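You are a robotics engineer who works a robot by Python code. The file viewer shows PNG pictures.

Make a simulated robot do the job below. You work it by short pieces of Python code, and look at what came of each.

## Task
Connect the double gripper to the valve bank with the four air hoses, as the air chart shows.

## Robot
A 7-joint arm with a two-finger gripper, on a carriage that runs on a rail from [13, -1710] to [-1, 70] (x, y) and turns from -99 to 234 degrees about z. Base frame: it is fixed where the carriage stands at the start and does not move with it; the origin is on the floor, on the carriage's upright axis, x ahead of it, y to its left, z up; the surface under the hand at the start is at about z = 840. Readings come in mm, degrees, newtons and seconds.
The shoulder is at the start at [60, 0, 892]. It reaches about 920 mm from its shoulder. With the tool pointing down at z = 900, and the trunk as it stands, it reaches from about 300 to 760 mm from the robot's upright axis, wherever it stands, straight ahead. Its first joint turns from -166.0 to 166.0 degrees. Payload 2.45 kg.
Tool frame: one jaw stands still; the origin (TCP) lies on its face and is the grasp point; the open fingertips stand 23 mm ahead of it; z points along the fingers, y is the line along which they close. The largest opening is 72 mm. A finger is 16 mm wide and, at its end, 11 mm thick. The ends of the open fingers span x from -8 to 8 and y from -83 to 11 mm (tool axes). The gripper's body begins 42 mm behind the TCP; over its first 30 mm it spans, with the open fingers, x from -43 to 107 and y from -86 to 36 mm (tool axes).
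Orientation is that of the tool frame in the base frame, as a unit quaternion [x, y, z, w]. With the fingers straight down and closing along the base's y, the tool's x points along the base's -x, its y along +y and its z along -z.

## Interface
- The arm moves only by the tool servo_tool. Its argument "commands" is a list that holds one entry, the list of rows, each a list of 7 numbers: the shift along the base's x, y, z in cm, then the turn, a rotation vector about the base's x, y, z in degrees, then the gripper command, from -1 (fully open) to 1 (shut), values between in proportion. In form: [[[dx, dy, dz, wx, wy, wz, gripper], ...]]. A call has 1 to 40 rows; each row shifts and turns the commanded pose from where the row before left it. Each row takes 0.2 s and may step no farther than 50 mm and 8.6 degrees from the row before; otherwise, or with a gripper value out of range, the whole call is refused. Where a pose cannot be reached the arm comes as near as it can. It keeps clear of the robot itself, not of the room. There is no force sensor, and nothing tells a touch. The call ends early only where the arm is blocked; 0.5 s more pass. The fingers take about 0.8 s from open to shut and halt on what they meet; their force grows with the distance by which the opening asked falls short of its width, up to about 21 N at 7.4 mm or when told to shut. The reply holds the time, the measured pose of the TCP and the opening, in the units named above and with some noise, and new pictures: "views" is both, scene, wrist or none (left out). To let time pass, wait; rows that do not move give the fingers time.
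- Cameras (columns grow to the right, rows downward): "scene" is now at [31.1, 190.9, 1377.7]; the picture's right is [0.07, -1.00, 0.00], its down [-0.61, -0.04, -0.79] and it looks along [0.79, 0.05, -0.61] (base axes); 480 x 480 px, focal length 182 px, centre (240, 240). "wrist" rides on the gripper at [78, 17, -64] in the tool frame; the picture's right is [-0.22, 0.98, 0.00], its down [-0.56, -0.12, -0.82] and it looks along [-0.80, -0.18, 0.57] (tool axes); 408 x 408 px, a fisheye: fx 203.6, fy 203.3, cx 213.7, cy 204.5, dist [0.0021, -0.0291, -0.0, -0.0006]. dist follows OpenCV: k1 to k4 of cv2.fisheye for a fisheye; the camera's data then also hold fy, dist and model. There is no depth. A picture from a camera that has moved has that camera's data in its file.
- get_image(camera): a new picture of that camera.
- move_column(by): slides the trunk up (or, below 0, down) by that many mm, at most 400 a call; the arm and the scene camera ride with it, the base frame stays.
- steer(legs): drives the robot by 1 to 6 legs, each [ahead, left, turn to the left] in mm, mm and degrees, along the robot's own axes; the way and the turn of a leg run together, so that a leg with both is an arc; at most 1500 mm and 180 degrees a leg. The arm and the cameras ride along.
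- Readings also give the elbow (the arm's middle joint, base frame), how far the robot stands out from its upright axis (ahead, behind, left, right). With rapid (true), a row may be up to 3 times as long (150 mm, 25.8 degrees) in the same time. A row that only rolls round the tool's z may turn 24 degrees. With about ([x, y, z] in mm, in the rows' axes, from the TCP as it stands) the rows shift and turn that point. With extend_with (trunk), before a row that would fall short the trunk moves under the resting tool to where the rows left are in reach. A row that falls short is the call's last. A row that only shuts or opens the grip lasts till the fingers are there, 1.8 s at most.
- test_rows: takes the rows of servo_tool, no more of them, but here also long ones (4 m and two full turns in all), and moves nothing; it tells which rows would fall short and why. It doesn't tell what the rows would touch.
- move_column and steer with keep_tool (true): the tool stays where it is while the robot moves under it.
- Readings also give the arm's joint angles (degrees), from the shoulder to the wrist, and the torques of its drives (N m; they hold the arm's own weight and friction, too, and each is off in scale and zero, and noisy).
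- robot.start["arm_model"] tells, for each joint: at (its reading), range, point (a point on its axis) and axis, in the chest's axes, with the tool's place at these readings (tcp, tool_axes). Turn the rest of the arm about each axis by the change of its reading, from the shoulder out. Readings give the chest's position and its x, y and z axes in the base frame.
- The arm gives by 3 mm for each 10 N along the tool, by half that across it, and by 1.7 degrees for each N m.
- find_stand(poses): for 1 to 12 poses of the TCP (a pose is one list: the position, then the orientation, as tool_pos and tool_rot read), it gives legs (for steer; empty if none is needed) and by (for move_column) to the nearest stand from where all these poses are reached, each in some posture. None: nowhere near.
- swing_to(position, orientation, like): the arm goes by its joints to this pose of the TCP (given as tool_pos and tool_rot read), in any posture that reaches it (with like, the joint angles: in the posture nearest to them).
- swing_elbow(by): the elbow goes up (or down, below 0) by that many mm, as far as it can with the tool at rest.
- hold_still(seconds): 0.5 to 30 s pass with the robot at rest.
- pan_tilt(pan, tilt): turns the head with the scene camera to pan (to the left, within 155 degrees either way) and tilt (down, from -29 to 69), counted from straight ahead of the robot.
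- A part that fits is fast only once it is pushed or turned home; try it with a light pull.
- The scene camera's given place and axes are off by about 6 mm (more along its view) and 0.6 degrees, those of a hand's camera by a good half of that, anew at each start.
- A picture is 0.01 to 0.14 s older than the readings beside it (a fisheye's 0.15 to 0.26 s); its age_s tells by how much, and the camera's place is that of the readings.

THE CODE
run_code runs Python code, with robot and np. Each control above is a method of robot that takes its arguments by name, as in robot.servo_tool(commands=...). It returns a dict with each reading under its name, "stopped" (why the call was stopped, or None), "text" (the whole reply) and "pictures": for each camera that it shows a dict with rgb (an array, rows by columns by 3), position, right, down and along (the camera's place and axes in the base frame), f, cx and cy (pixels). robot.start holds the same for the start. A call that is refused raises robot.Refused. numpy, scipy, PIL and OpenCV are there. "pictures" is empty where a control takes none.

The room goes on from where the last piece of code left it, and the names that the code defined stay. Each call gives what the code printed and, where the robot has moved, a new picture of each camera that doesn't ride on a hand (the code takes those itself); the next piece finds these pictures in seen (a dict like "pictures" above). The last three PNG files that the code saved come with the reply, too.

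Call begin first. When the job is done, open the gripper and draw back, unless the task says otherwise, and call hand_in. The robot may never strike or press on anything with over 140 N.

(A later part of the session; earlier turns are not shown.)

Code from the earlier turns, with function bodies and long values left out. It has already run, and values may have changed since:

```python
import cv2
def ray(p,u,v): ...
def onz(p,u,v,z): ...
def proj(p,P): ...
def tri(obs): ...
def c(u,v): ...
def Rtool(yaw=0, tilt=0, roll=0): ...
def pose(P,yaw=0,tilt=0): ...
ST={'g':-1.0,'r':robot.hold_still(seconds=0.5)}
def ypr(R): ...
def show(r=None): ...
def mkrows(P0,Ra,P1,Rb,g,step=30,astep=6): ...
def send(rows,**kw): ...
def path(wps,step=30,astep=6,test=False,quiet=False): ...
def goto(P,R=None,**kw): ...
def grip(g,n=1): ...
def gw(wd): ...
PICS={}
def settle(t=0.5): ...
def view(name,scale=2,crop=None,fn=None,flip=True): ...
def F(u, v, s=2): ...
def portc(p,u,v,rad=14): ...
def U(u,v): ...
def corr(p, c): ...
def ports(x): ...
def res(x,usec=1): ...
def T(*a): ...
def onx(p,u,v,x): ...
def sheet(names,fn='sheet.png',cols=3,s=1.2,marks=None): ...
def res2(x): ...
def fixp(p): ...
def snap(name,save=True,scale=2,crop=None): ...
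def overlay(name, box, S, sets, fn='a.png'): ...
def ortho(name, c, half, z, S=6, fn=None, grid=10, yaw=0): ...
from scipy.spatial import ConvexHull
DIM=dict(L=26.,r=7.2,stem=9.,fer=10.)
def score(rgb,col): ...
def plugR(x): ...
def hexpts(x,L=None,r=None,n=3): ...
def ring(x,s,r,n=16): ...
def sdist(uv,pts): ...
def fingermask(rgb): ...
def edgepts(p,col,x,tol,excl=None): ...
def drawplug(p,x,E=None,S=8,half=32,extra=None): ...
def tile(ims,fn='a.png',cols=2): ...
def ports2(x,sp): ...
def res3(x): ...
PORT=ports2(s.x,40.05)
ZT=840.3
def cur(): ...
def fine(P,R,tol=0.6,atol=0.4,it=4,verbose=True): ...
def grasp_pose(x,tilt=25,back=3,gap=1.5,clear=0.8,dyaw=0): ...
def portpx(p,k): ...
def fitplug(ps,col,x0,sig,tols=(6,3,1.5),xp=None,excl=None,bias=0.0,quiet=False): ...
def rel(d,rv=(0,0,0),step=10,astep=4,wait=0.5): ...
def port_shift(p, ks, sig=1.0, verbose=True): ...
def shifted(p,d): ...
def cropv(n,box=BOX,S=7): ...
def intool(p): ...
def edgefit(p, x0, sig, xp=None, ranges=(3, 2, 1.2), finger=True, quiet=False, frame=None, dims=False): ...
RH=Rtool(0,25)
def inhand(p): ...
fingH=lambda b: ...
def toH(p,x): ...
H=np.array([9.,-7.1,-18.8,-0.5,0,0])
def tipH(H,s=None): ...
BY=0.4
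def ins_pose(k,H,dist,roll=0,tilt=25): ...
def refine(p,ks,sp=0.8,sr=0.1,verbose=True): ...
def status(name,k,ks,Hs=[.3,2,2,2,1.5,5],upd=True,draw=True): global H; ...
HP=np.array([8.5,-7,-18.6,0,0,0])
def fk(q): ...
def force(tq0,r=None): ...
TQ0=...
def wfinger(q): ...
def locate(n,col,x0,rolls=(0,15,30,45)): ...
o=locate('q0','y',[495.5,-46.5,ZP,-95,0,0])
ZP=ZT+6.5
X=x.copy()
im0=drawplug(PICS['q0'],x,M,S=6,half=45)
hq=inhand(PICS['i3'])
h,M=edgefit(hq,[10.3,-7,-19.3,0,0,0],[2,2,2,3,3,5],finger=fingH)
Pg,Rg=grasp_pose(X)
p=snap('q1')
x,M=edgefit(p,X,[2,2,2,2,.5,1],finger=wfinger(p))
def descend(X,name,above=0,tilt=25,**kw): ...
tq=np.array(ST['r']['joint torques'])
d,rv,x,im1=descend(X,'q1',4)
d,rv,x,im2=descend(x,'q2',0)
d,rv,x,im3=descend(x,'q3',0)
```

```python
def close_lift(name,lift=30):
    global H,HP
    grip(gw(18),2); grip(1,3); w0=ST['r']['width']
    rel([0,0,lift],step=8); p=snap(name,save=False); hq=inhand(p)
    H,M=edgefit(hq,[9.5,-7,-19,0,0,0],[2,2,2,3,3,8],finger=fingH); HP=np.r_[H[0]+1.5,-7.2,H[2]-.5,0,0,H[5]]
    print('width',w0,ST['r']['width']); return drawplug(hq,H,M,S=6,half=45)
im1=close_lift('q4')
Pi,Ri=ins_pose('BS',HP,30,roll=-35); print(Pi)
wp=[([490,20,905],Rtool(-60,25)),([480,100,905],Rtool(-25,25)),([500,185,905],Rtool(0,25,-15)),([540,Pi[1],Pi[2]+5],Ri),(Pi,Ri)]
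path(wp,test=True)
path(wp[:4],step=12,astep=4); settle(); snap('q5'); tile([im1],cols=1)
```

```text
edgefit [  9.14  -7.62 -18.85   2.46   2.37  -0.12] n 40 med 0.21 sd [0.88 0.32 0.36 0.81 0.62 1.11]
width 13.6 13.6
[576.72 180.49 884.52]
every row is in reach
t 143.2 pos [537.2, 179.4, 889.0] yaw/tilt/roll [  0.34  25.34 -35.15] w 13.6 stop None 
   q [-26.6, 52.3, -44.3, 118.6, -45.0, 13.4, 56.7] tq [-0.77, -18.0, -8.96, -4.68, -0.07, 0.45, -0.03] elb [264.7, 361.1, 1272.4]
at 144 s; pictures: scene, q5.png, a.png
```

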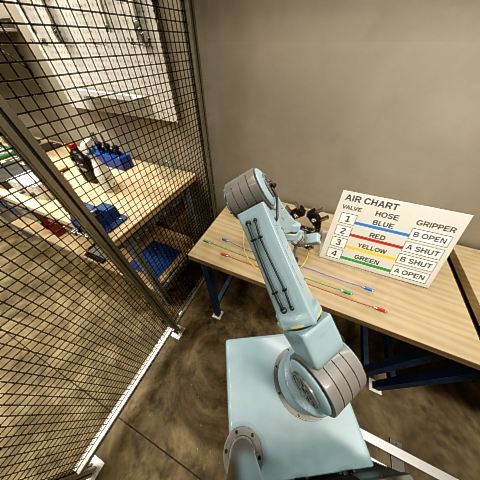

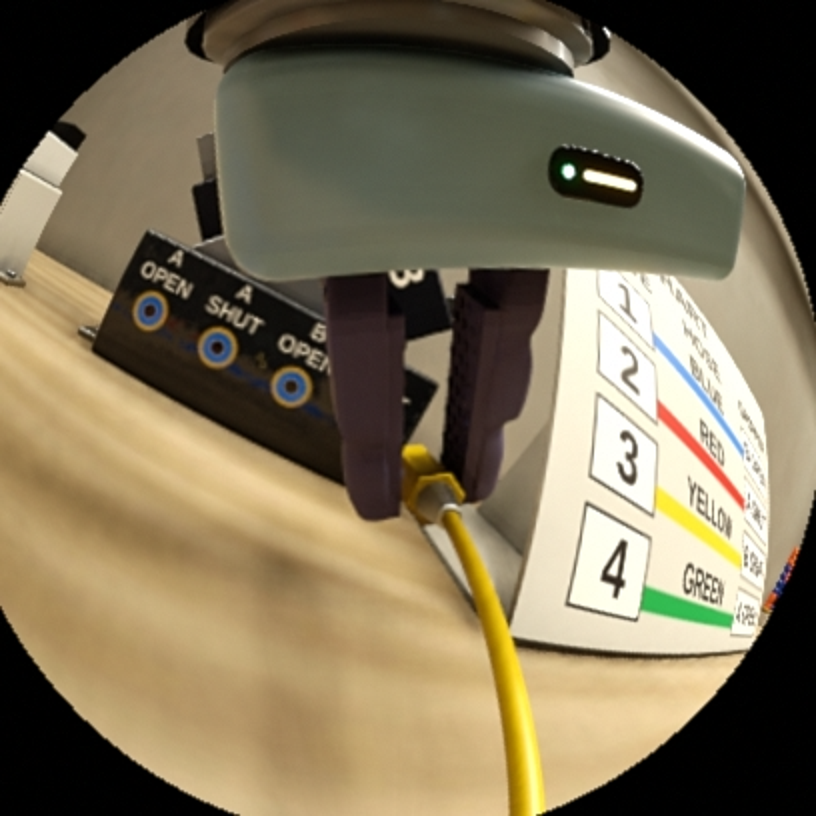

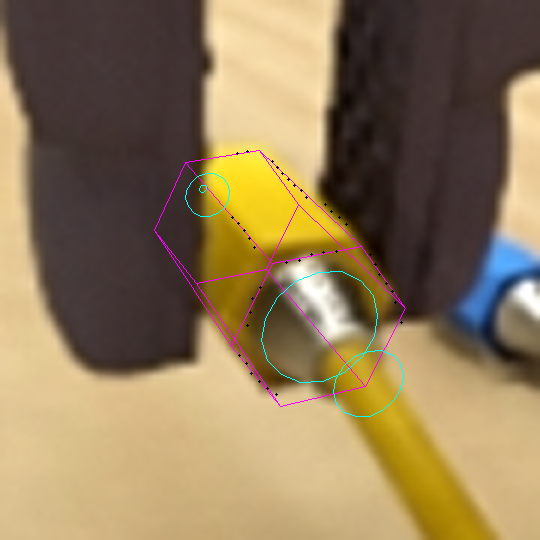

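```python
def edgescore_fn(p,finger):
    img=np.sqrt(p['rgb'].astype(np.float32)+4)
    t=np.radians(np.arange(6)*60); V=np.array([[s,np.cos(a),np.sin(a)] for s in(-.5,.5) for a in t]); L,r=DIM['L'],DIM['r']
    fb=finger(np.array([[a,b,c] for a in(-8,8) for b in(-.3,11) for c in(-30,0,23)],float)); fe=ConvexHull(proj(p,fb)).equations
    def samp(uv): return cv2.remap(img,uv[None,:,0].astype(np.float32),uv[None,:,1].astype(np.float32),cv2.INTER_CUBIC)[0]
    def sc(x):
        Rm=plugR(x).as_matrix(); cam=Rm.T@(p['position']-x[:3])
        fv=[cam[1]*np.cos(a+np.pi/6)+cam[2]*np.sin(a+np.pi/6)>r*np.cos(np.pi/6) for a in t]; rear=cam[0]<-L/2
        ed=[]
        for k in range(6):
            if fv[k] or fv[k-1]: ed.append((k,k+6,10))
            if fv[k] or rear: ed.append((k,(k+1)%6,6))
            if fv[k]: ed.append((6+k,6+(k+1)%6,6))
        A=np.array([V[i]+(V[j]-V[i])*s for i,j,n in ed for s in np.linspace(.15,.85,n)]); D=np.array([V[j]-V[i] for i,j,n in ed for s in range(n)])
        W=lambda A:(A*[L,r,r])@Rm.T+x[:3]
        uv=proj(p,W(A)); tn=proj(p,W(A+D*.02))-uv; tn/=np.linalg.norm(tn,axis=1)[:,None]; nr=np.stack([-tn[:,1],tn[:,0]],1)
        ok=(uv@fe[:,:2].T+fe[:,2]).max(1)>1.5
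        g=np.linalg.norm(samp(uv+.6*nr)-samp(uv-.6*nr),axis=1); g2=np.linalg.norm(samp(uv+.6*tn)-samp(uv-.6*tn),axis=1)
        return np.sum(np.minimum(np.maximum(g-.5*g2,0),2.5)[ok])/(ok.sum()+8)
    return sc
def robustfit(p,xp,sig,finger,spread,n=14,seed=0,quiet=False):
    rng=np.random.default_rng(seed); sc=edgescore_fn(p,finger); xp=np.array(xp,float); spread=np.array(spread,float)
    C=[xp]+[xp+rng.uniform(-1,1,6)*spread for i in range(500)]; S=np.array([sc(c) for c in C]); out=[]
    for i in np.argsort(-S)[:n]:
        try: x,M=edgefit(p,C[i],sig,xp=xp,finger=finger,ranges=(1.5,1.2),quiet=True)
        except Exception as ex: continue
        out.append((sc(x),x,M))
    out.sort(key=lambda o:-o[0])
    if not quiet: print('robust',out[0][1],'score',round(out[0][0],2),'n',len(out[0][2]),'others',[round(o[0],2) for o in out[1:6]])
    return out[0][1],out[0][2]
ims=[]
for n in('q3','q4','q5','i3','i0','p7'):
    hq=inhand(PICS[n]); h,M=robustfit(hq,[9.5,-7.2,-18.5,0,0,0],[2,2,2,3,3,8],fingH,[1,1.5,2.5,3,4,10]); ims.append(drawplug(hq,h,M,S=8,half=32))
tile(ims,cols=3)
```

```text
robust [ 11.    -9.49 -18.79  -0.04   0.94  -2.11] score 1.43 n 42 others [np.float64(1.43), np.float64(1.42), np.float64(1.42), np.float64(1.42), np.float64(1.42)]
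robust [  8.95  -7.07 -18.23   1.56  -0.3    0.7 ] score 1.57 n 36 others [np.float64(1.56), np.float64(1.56), np.float64(1.56), np.float64(1.56), np.float64(1.56)]
robust [  7.86  -6.25 -17.24   2.39  -0.18   3.7 ] score 1.61 n 42 others [np.float64(1.61), np.float64(1.6), np.float64(1.6), np.float64(1.6), np.float64(1.6)]
robust [  8.28  -6.73 -18.68  -0.83   0.36  -1.31] score 1.49 n 42 others [np.float64(1.48), np.float64(1.48), np.float64(1.48), np.float64(1.48), np.float64(1.48)]
robust [  9.3   -6.42 -19.09   1.93  -0.58  -0.07] score 1.52 n 36 others [np.float64(1.51), np.float64(1.51), np.float64(1.51), np.float64(1.51), np.float64(1.51)]
robust [  9.58  -7.3  -19.29  -1.     0.22  -0.86] score 1.72 n 42 others [np.float64(1.72), np.float64(1.72), np.float64(1.72), np.float64(1.71), np.float64(1.71)]
at 144 s; pictures: a.png
```

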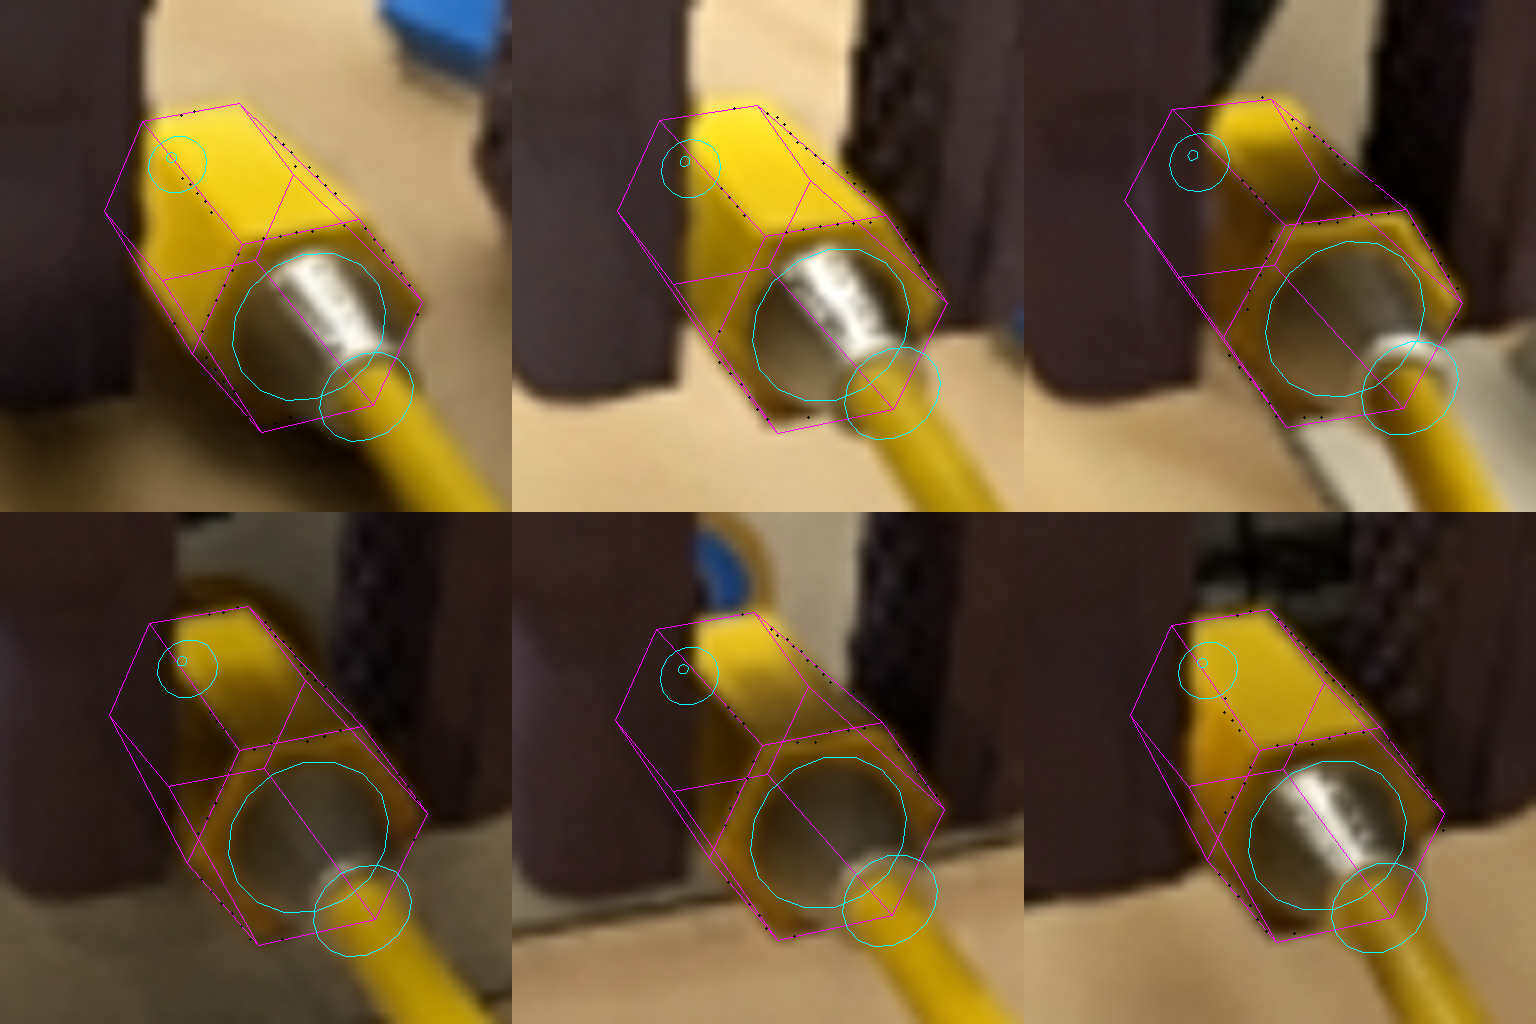

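```python
HS=[.3,1.5,2,.7,2,6]
def status(name,k,ks,full=False,verbose=False):
    global H
    p=snap(name,save=False); q=refine(p,ks,verbose=verbose) if ks else p; PICS[name]=q
    hq=inhand(p)
    if full: h,M=robustfit(hq,HP,HS,fingH,[.2,1.5,2.5,1,4,10],n=8)
    else: h,M=edgefit(hq,H,HS,xp=HP,finger=fingH,ranges=(1.5,1.2),quiet=True)
    H=h
    Rw=q['R']*RH.inv(); tip=q['P']+Rw.apply(tipH(h)); e=tip-PORT[k]
    ax=(Rw*plugR(h)).as_euler('ZYX',degrees=True); ST['ang']=np.array([ax[0]-BY,-ax[1]])
    print(name,'tip-port',e,'yaw,pitch',ST['ang'],'P',q['P'],'H',h,'w',ST['r']['width'])
    im=drawplug(hq,h,M,S=6,half=45,extra=Rw.inv().apply(PORT[k]-q['P'])[None])
    return e,im
def approach(k,ks,dists=(12,5,3)):
    global TQ0
    e,im=status('a0',k,ks,full=True,verbose=True); ims=[im]; tq=[]
    for dd in dists:
        rel([-dd-e[0],-e[1]+(-dd)*np.radians(BY),-e[2]],step=5); tq.append(ST['r']['joint torques'])
        e,im=status('a1',k,ks,verbose=True); ims.append(im)
    TQ0=np.mean(tq[-2:],0); return e,ims
HP=np.array([10.3,-7.2,-18.3,0,0,0])
Pi,Ri=ins_pose('BS',HP,28,roll=-35); goto(Pi,Ri,step=10); settle()
e,ims=approach('BS',['AO','AS','BO']); tile(ims); view('a1')
```

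```text
t 144.9 pos [582.8, 178.9, 886.7] yaw/tilt/roll [  0.78  24.71 -35.19] w 13.6 stop None 
   q [-19.2, 52.9, -38.6, 109.8, -44.9, 19.6, 50.0] tq [-1.1, -19.46, -8.66, -5.6, -0.1, 0.34, -0.01] elb [294.1, 338.4, 1265.2]
  refine [ 1.37  0.01  0.2   0.01 -0.02 -0.02] res [-0.1  -0.01 -0.07 -0.05  0.14  0.06]
robust [ 10.22  -7.55 -17.86  -0.25   1.12   0.91] score 1.39 n 41 others [np.float64(1.35), np.float64(1.33), np.float64(1.32), np.float64(1.3), np.float64(1.27)]
a0 tip-port [-24.75   0.23   2.58] yaw,pitch [0.49 0.85] P [582.41 180.21 885.31] H [ 10.22  -7.55 -17.86  -0.25   1.12   0.91] w 13.6
  refine [ 1.65  0.01  0.48  0.01 -0.03 -0.03] res [-0.12 -0.04 -0.05 -0.02  0.12  0.07]
a1 tip-port [-13.29  -1.5   -0.28] yaw,pitch [0.5 0.7] P [593.85 178.55 882.57] H [ 10.2   -7.64 -17.94  -0.37   0.97   0.14] w 13.6
  refine [-0.3  -1.21 -0.26 -0.01  0.01 -0.04] res [ 0.04 -0.04 -0.03  0.07 -0.04 -0.06]
a1 tip-port [-5.17  0.52 -0.36] yaw,pitch [0.69 0.71] P [601.97 180.49 882.44] H [ 10.23  -7.6  -17.9   -0.05   1.09   0.95] w 13.6
  refine [ 1.74 -0.17  0.34 -0.01 -0.02 -0.04] res [-0.13 -0.09  0.    0.03  0.07  0.06]
a1 tip-port [-3.08  0.29 -0.5 ] yaw,pitch [0.61 0.7 ] P [604.06 180.23 882.33] H [ 10.19  -7.58 -17.9   -0.19   0.95  -0.2 ] w 13.6
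at 149 s; pictures: scene, a.png, a1.png
```

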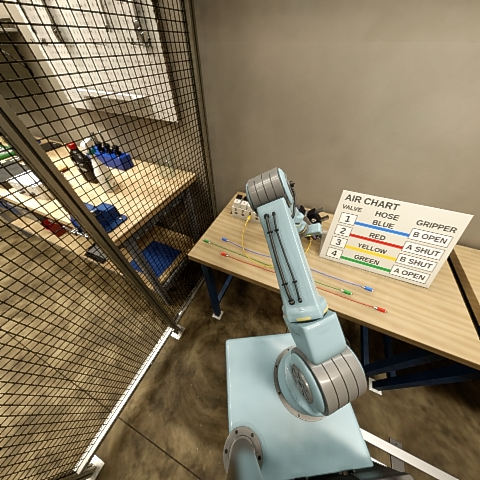

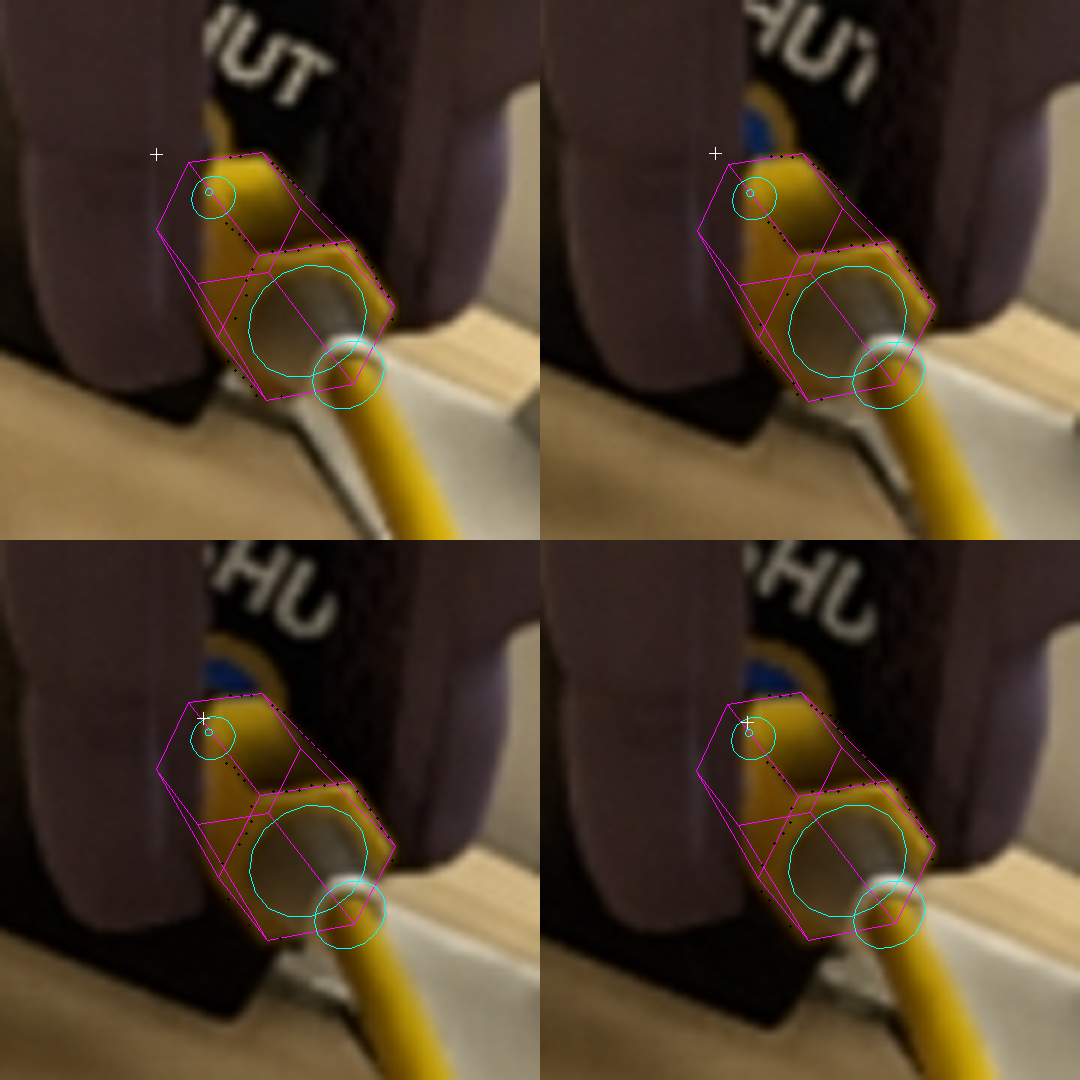

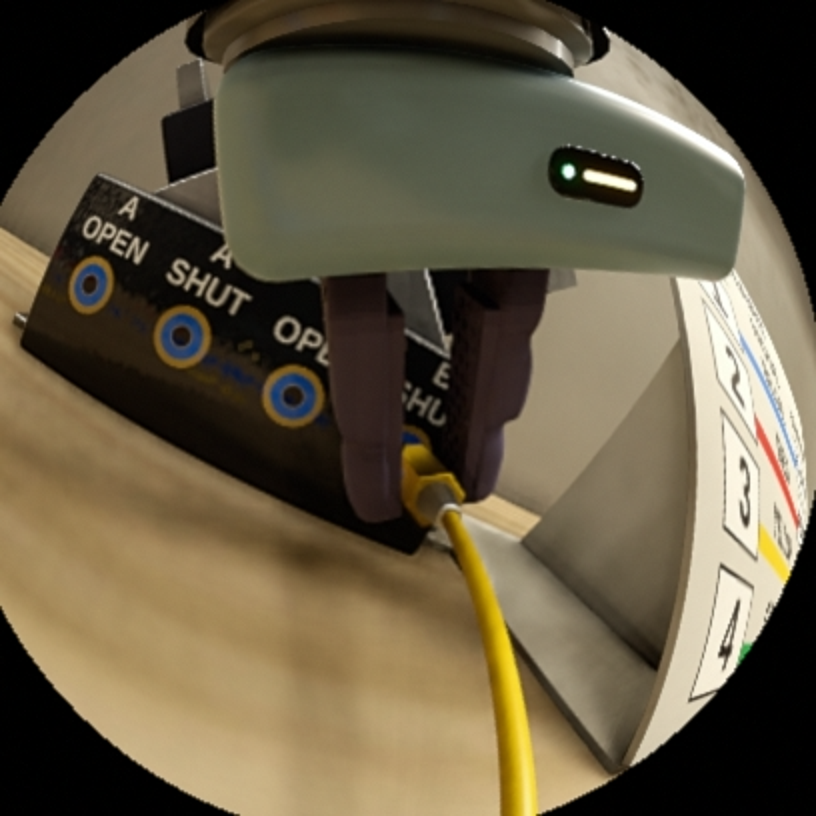

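```python
def push(k,ks,e,fmax=22,nmax=13):
    ims=[]; cmd=e[0]
    for i in range(nmax):
        c=e[0]<-1.5
        rel([2,-e[1]*.7*c,-e[2]*.7*c]); cmd+=2; f=force(TQ0); print('cmd %.1f F'%cmd,f,end=' ')
        e,im=status('a2',k,ks); ims.append(im)
        if f[0]>fmax or (f[0]>17 and e[0]<3.5) or np.abs(f[1:]).max()>14: break
    ST['cmd']=cmd; return e,ims
def pulltest(k,ks,e):
    cmd=ST['cmd']; e0=e[0]
    for dx in (-(cmd-e0)+.5,-2,-1.5,-1):
        rel([dx,0,0],step=3); cmd+=dx; f=force(TQ0); print('cmd %.1f F'%cmd,f,end=' ')
        e,im=status('a3',k,ks)
        if f[0]<-5: break
    ok=f[0]<-4 and e[0]>e0-1.2
    rel([e[0]-cmd,0,0]); print('held' if ok else 'NOT HELD',force(TQ0)); return ok
e,ims=push('BS',['AO','AS','BO'],e); tile(ims[-4:])
```

```text
cmd -1.1 F [-0.44 -0.1  -1.1 ] a2 tip-port [-1.11  0.05 -0.01] yaw,pitch [0.54 0.56] P [606.05 180.09 882.89] H [ 10.2   -7.6  -17.95  -0.15   0.87  -0.01] w 13.6
cmd 0.9 F [ 2.41  0.81 -0.5 ] a2 tip-port [ 1.43 -0.6   0.23] yaw,pitch [0.34 0.5 ] P [608.55 179.64 883.11] H [ 10.23  -7.69 -17.99  -0.11   0.64  -0.96] w 13.6
cmd 2.9 F [ 3.82  0.54 -0.64] a2 tip-port [ 2.49 -0.51  0.26] yaw,pitch [0.49 0.43] P [609.65 179.64 883.21] H [ 10.23  -7.66 -17.99  -0.     0.81   0.87] w 13.6
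cmd 4.9 F [ 5.34  0.27 -0.68] a2 tip-port [ 2.98 -0.47  0.35] yaw,pitch [0.43 0.47] P [610.16 179.63 883.3 ] H [ 10.22  -7.59 -17.95  -0.07   0.85   1.93] w 13.6
cmd 6.9 F [ 8.9   2.4  -1.29] a2 tip-port [ 4.62 -0.51  0.28] yaw,pitch [0.1  0.43] P [611.89 179.91 883.2 ] H [ 10.22  -7.72 -18.    -0.09   0.82   0.17] w 13.6
cmd 8.9 F [13.98  0.6  -1.8 ] a2 tip-port [ 5.47 -0.65  0.14] yaw,pitch [-0.16 -0.18] P [612.86 179.97 883.38] H [ 10.21  -7.76 -18.07   0.07   0.5   -1.71] w 13.6
cmd 10.9 F [12.    1.01 -1.14] a2 tip-port [ 7.37 -0.62  0.29] yaw,pitch [ 0.05 -0.09] P [614.66 179.86 883.49] H [ 10.23  -7.71 -18.07   0.07   0.5   -1.43] w 13.6
cmd 12.9 F [11.56 -0.06 -1.22] a2 tip-port [ 9.86 -0.42  0.07] yaw,pitch [ 0.11 -0.16] P [617.12 179.83 883.41] H [ 10.22  -7.53 -18.04   0.02   0.42   0.12] w 13.6
cmd 14.9 F [15.57  0.53 -1.49] a2 tip-port [ 9.91 -0.5   0.24] yaw,pitch [-0.14 -0.14] P [617.26 179.95 883.51] H [ 10.22  -7.6  -18.03   0.01   0.47  -0.17] w 13.6
cmd 16.9 F [23.97  0.68 -0.9 ] a2 tip-port [10.13 -0.45  0.18] yaw,pitch [-0.27 -0.2 ] P [617.58 180.04 883.53] H [ 10.2   -7.54 -18.03  -0.02   0.58  -0.12] w 13.6
at 159 s; pictures: scene, a.png
```

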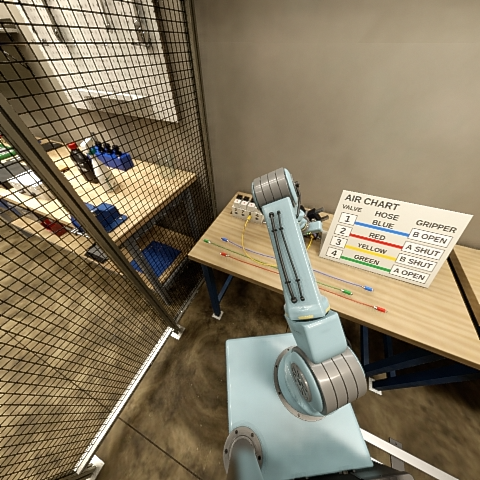

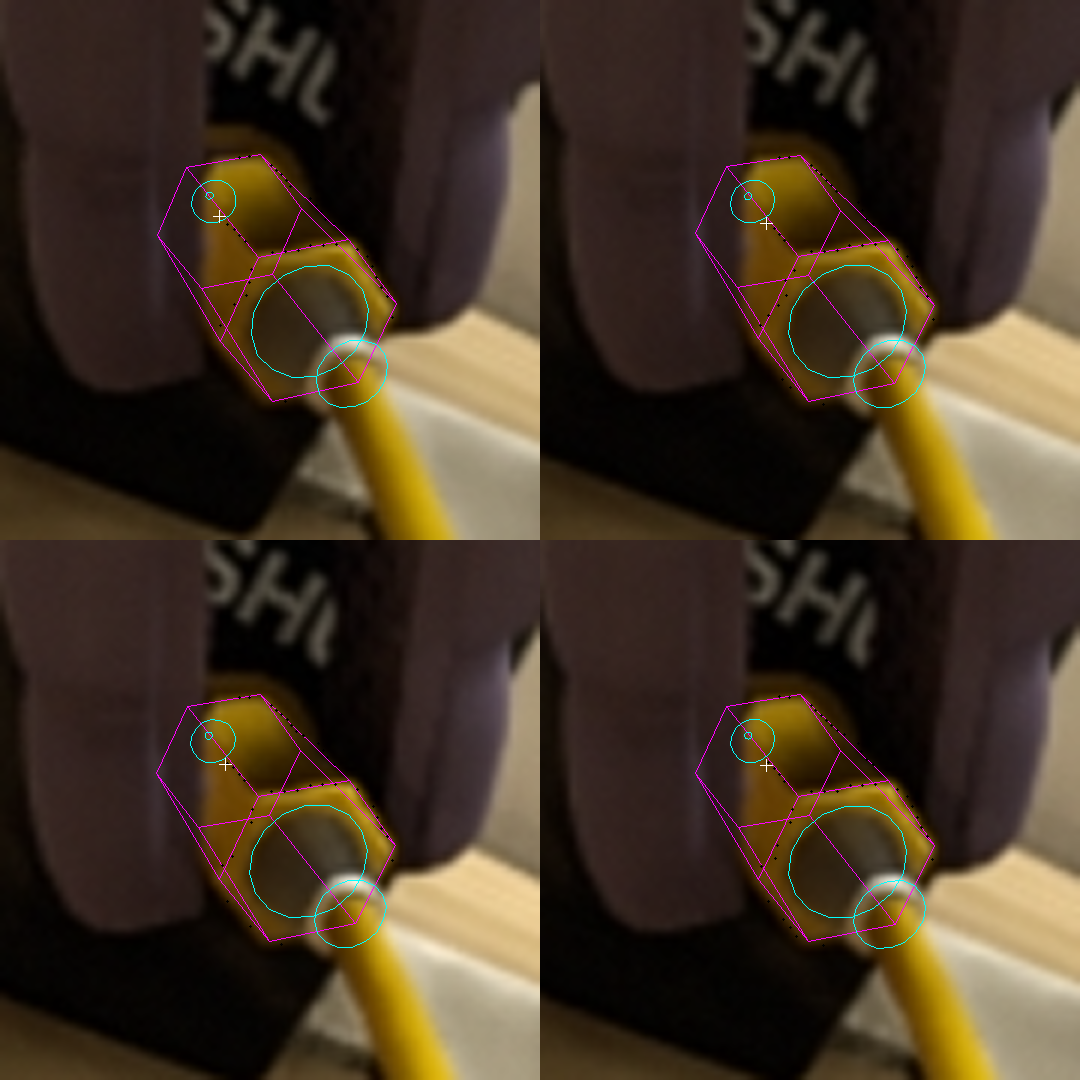

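```python
ok=pulltest('BS',['AO','AS','BO'],e)
def release(w=23):
    _,R=cur(); grip(gw(w),3); rel(R.apply([0,3,0]),wait=0); rel(R.apply([0,0,-32]),step=8)
if ok:
    release(); rel([-25,5,12],step=10); snap('s3')
    goto([520,280,990],Rtool(0,10)); settle(); snap('s4')
```

```text
cmd 10.6 F [ 5.05 -0.59 -0.12] a3 tip-port [10.04 -0.24  0.31] yaw,pitch [0.55 0.11] P [617.24 179.79 883.47] H [ 10.22  -7.51 -17.99   0.2    0.7    1.9 ] w 13.6
cmd 8.6 F [-1.76 -0.64 -2.65] a3 tip-port [10.02 -0.5   0.21] yaw,pitch [0.64 0.4 ] P [617.07 179.6  883.17] H [ 10.22  -7.68 -18.06   0.07   0.53  -1.21] w 13.6
cmd 7.1 F [-6.95  0.28 -0.75] a3 tip-port [ 9.99 -0.35  0.16] yaw,pitch [0.76 0.34] P [617.03 179.56 883.2 ] H [ 10.22  -7.56 -18.02   0.08   0.52   0.47] w 13.6
held [-1.7   2.21 -3.28]
t 169.8 pos [521.9, 279.2, 989.1] yaw/tilt/roll [-0.    9.87  0.  ] w 22.6 stop None 
   q [6.2, 28.6, -0.8, 109.0, -16.1, 38.7, 17.3] tq [-0.15, -17.12, 0.29, -8.87, -0.02, -0.08, -0.03] elb [259.6, 186.9, 1380.7]
at 170 s; pictures: scene, s3.png, s4.png
```

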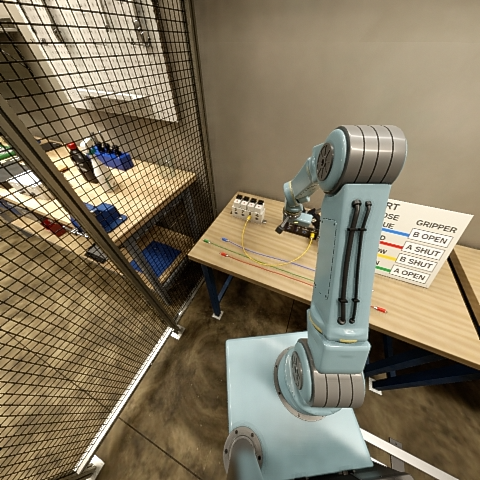

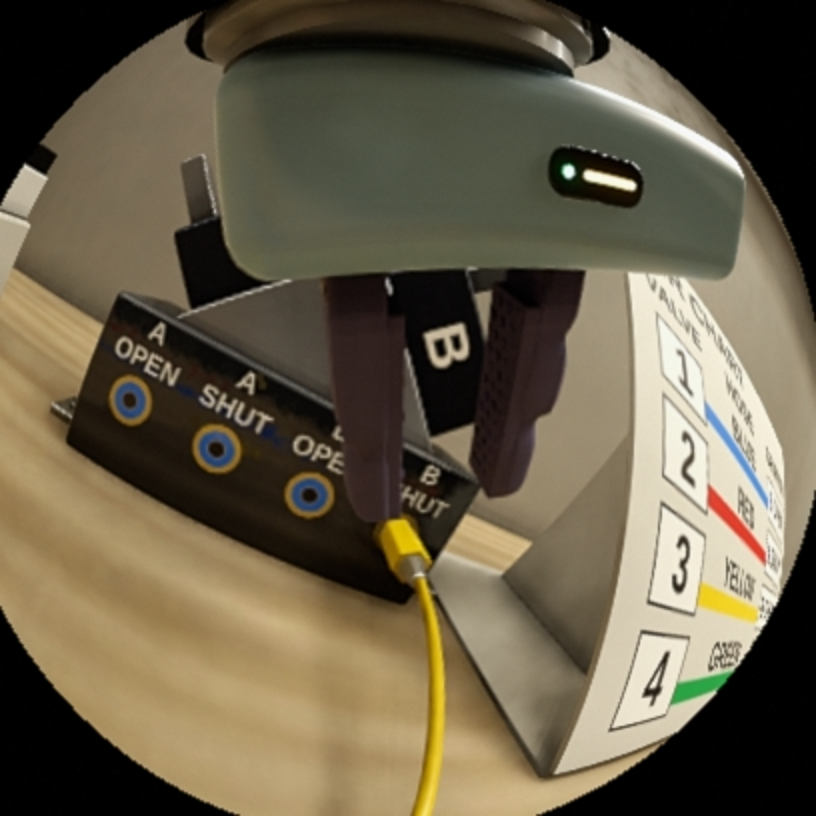

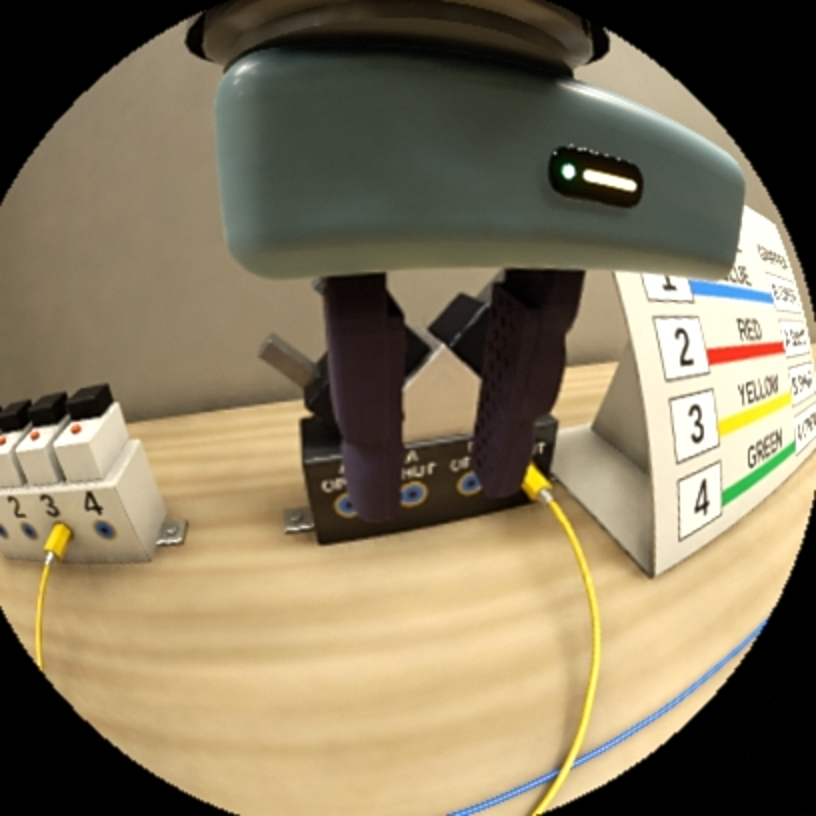

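```python
grip(gw(28),1)
path([([480,450,980],Rtool(45,5)),([445,585,930],Rtool(90,0))]); settle(); snap('b0')
ortho('b0',(440,570),100,ZP,S=4,fn='a.png',grid=20);
```

```text
t 174.7 pos [441.9, 585.5, 930.1] yaw/tilt/roll [89.68  0.08  0.24] w 27.6 stop None 
   q [-10.6, 52.7, 21.2, 74.4, -38.0, 66.3, -43.3] tq [0.17, -24.22, 3.86, -8.99, 0.08, -0.09, -0.03] elb [306.9, 327.7, 1259.1]
at 175 s; pictures: scene, b0.png, a.png
```

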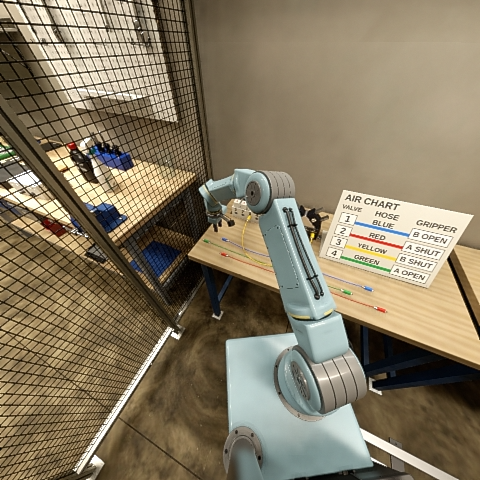

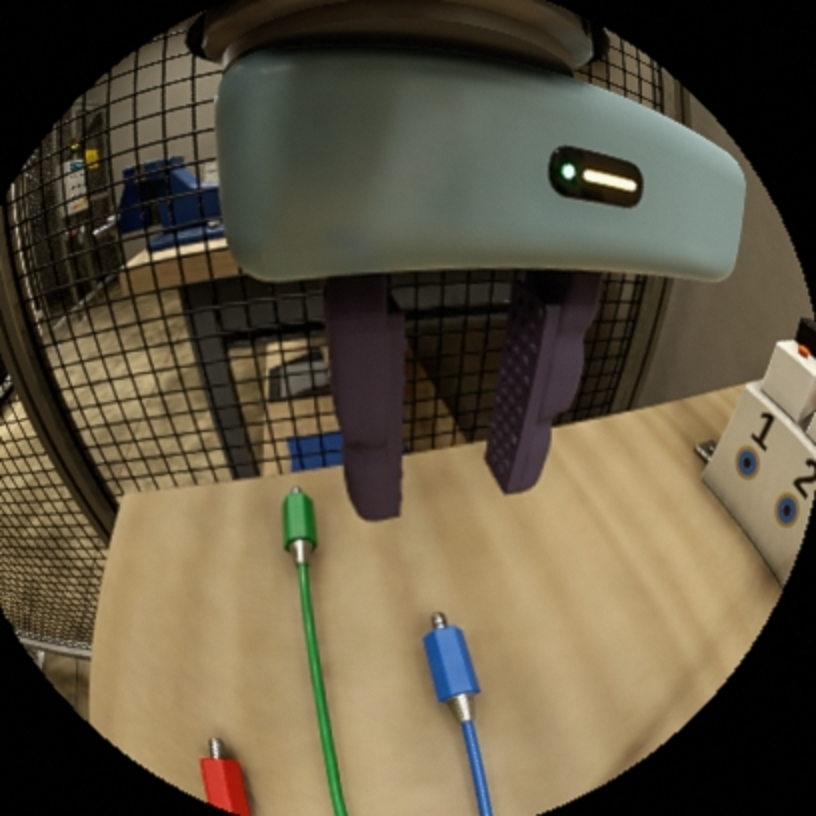

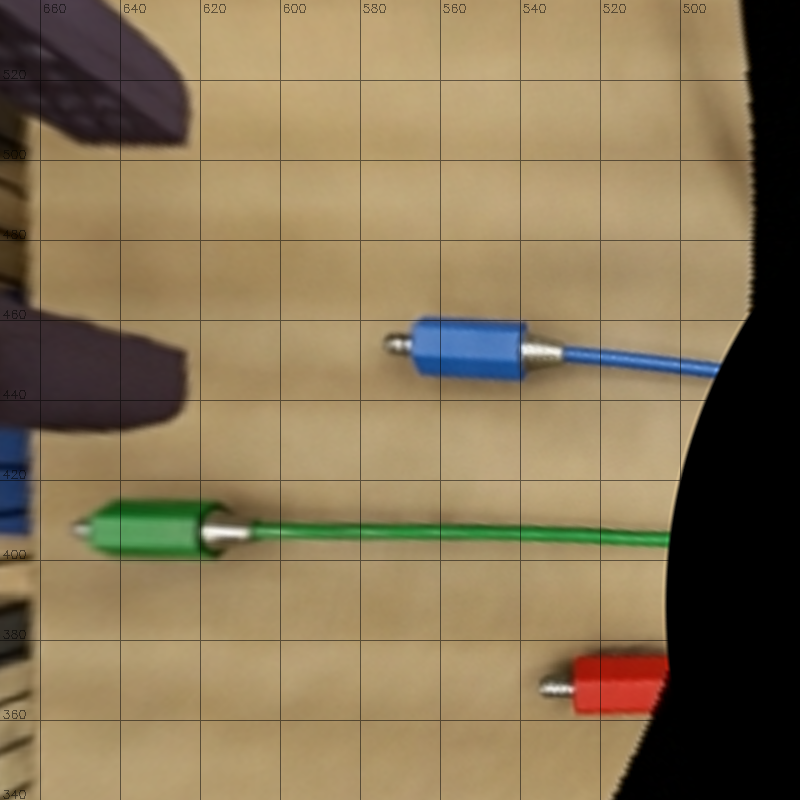

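```python
def descend(X,name,above=0,tilt=25,**kw):
    p=snap(name,save=False); x,M=robustfit(p,X,[2,2,2,2,.7,3],wfinger(p),[2.5,2.5,3,2,.5,3],n=8)
    Pg,Rg=grasp_pose(x,tilt=tilt,**kw); d=Pg-p['P']+[0,0,x[2]-ZP+above]
    rv=(Rg*p['R'].inv()).as_rotvec(degrees=True)
    print(' move',d,rv,'P',p['P'],'tool',ST['r']['tool_pos']); return d,rv,x,drawplug(p,x,M,S=6,half=45)
def pick_down(n,x0,roll=3,**kw):
    p=PICS[n]; X,M=robustfit(p,x0,[3,3,.2,4,.5,roll],wfinger(p),[2,2,0,3,0,roll],n=8); ims=[drawplug(p,X,M,S=6,half=45)]
    Pg,Rg=grasp_pose(X,**kw); path([(Pg+[0,0,50],Rg),(Pg+[0,0,14],Rg)],step=20); settle(); tq=np.array(ST['r']['joint torques'])
    X=X-[0,0,1,0,0,0]
    d,rv,x,im=descend(X,'d1',4,**kw); ims.append(im); d[2]=max(d[2],-13); rel(d,rv,step=6); print(force(tq))
    d,rv,x,im=descend(x,'d2',0.3,**kw); ims.append(im); d[2]=max(d[2],-5.5); rel(d,rv,step=6); print(force(tq))
    d,rv,x,im=descend(x,'d3',0,**kw); ims.append(im); tile(ims); return d,rv,x
d,rv,x=pick_down('b0',[453,552,ZP,87.5,0,0])
```

```text
robust [452.66 551.31 846.74  86.51   0.1    0.91] score 1.67 n 82 others [np.float64(1.67), np.float64(1.67), np.float64(1.66), np.float64(1.62), np.float64(1.62)]
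t 177.1 pos [445.8, 544.8, 880.0] yaw/tilt/roll [86.41 24.6  -0.13] w 27.6 stop None 
   q [6.2, 51.5, 31.3, 98.4, -26.8, 20.3, -31.9] tq [-0.41, -21.92, 6.42, -7.52, 0.04, -0.56, -0.06] elb [355.7, 247.6, 1270.4]
robust [453.48 554.86 844.93  86.4    0.03   0.19] score 1.95 n 83 others [np.float64(1.95), np.float64(1.95), np.float64(1.95), np.float64(1.95), np.float64(1.95)]
 move [ -0.47   0.3  -13.63] [ 0.35  0.25 -0.1 ] P [444.23 543.52 881.08] tool [445.9, 544.7, 880.1]
[-0.34 -0.65  0.32]
robust [453.46 553.96 844.88  86.29   0.32  -0.14] score 1.66 n 54 others [np.float64(1.66), np.float64(1.66), np.float64(1.66), np.float64(1.66), np.float64(1.66)]
 move [ 0.51  0.34 -4.72] [-0.22 -0.02 -0.27] P [443.22 542.58 868.43] tool [445.3, 544.5, 869.1]
[-0.58 -2.46 -1.23]
robust [453.55 554.51 846.1   86.58   0.3    0.44] score 1.64 n 47 others [np.float64(1.64), np.float64(1.64), np.float64(1.64), np.float64(1.64), np.float64(1.64)]
 move [-0.29  0.73 -0.22] [-0.2   0.1  -0.05] P [444.16 542.7  864.85] tool [445.1, 543.5, 865.2]
at 180 s; pictures: scene, a.png
```

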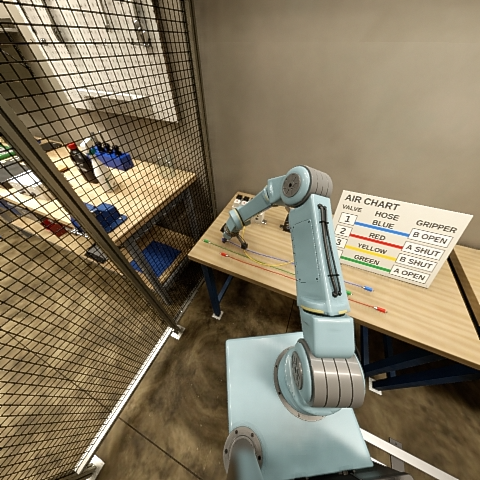

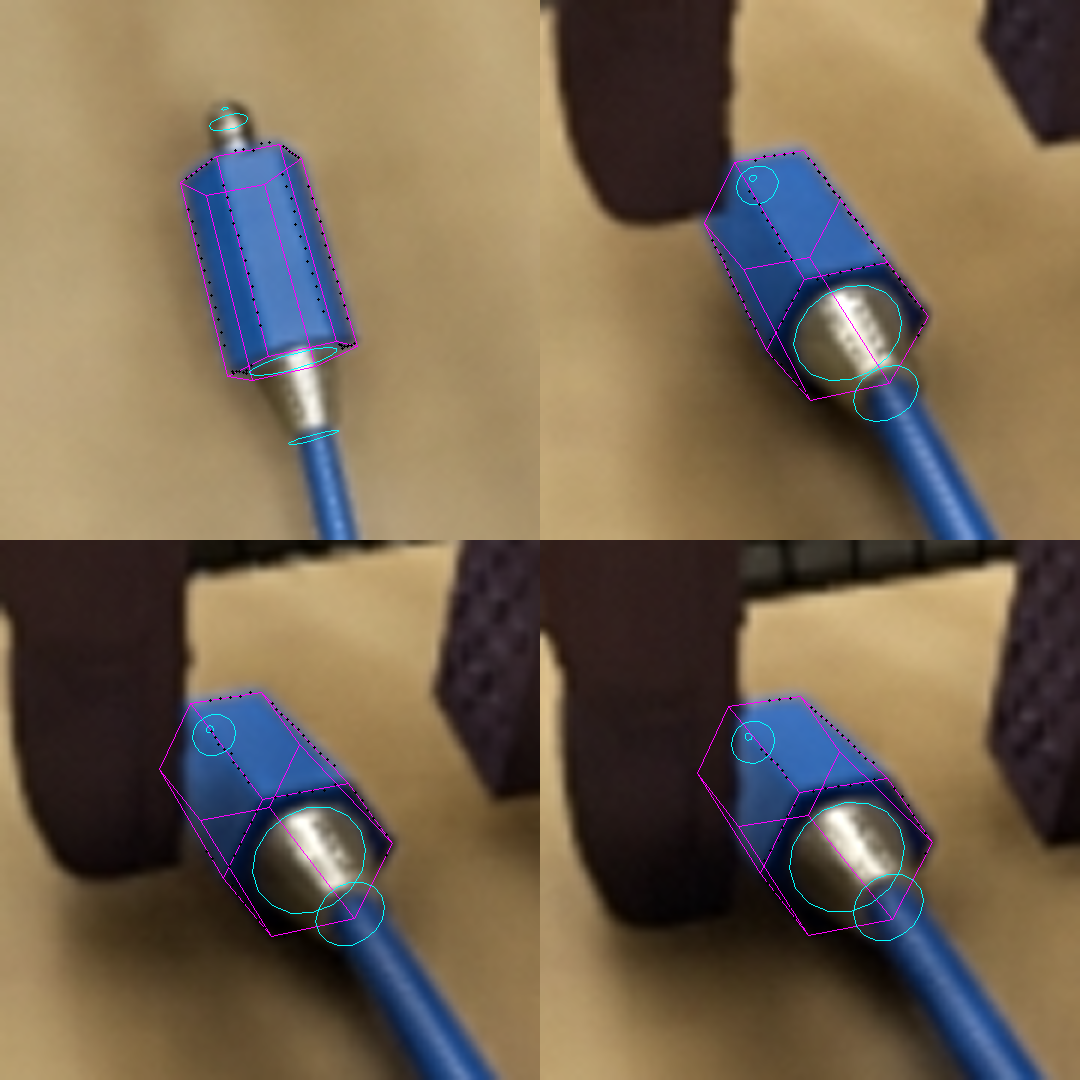

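```python
def close_lift(name,hx,lift=30):
    global H,HP
    grip(gw(18),2); grip(1,3); w0=ST['r']['width']
    rel([0,0,lift],step=8); p=snap(name,save=False); hq=inhand(p)
    H,M=robustfit(hq,[hx,-7.2,-18.6,0,0,0],[.5,2,2,1,3,10],fingH,[.3,1.5,2.5,1,4,12],n=8); HP=np.r_[hx,-7.2,H[2],0,0,H[5]]
    print('width',w0,ST['r']['width']); return drawplug(hq,H,M,S=6,half=45)
rel([0,-0.7,0]); im1=close_lift('b1',10.5)
RB=6.0
def ringpts(p,k,occ,rb=None):
    rb=rb or RB; a=np.radians(np.arange(0,360,12)); rr=np.arange(-1.6,1.61,.1)+rb
    ey=np.array([-np.sin(np.radians(BY)),np.cos(np.radians(BY)),0]); ez=np.array([0,0,1.])
    dirs=np.cos(a)[:,None]*ey+np.sin(a)[:,None]*ez
    P=PORT[k]+dirs[:,None]*rr[None,:,None]; uv=proj(p,P.reshape(-1,3)).astype(np.float32).reshape(len(a),len(rr),2)
    im=cv2.remap(p['rgb'].astype(np.float32),uv[...,0],uv[...,1],cv2.INTER_CUBIC); b=im[...,2]-im[...,0]; out=[]
    for i in range(len(a)):
        if any((sdist(o,uv[i,[0,-1]])<1.5).any() for o in occ): continue
        hi,lo=b[i,:12].max(),b[i,-12:].min()
        if hi<15 or lo>-8: continue
        m=(hi+lo)/2; j=np.where((b[i,:-1]>=m)&(b[i,1:]<m))[0]
        if len(j)!=1: continue
        j=j[0]; t=(b[i,j]-m)/(b[i,j]-b[i,j+1]); out.append(uv[i,j]*(1-t)+uv[i,j+1]*t)
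    return np.array(out).reshape(-1,2)
def onface(p,k,uv):
    n=np.array([np.cos(np.radians(BY)),np.sin(np.radians(BY)),0]); D=np.array([ray(p,*w) for w in uv])
    return p['position']+D*(((PORT[k]-p['position'])@n)/(D@n))[:,None]-PORT[k]
for n,ks in(('s1',['V1','V2']),('s3',['AO','AS','BO']),('a3',['AO','AS','BO'])):
    q=refine(PICS[n],ks,verbose=False)
    for k in ks:
        u=ringpts(q,k,[]); r=np.linalg.norm(onface(q,k,u),axis=1); print(n,k,len(u),r.mean().round(2),r.std().round(2))
tile([im1],cols=1)
```

```text
robust [ 10.48  -7.94 -17.86   0.56   2.88  -5.55] score 1.29 n 34 others [np.float64(1.29), np.float64(1.28), np.float64(1.28), np.float64(1.28), np.float64(1.28)]
width 13.6 13.6
s1 V1 30 6.65 0.08
s1 V2 30 6.68 0.06
s3 AO 30 6.75 0.09
s3 AS 30 6.77 0.06
s3 BO 30 6.72 0.05
a3 AO 30 6.78 0.14
a3 AS 30 6.87 0.09
a3 BO 30 6.86 0.04
at 184 s; pictures: scene, a.png
```

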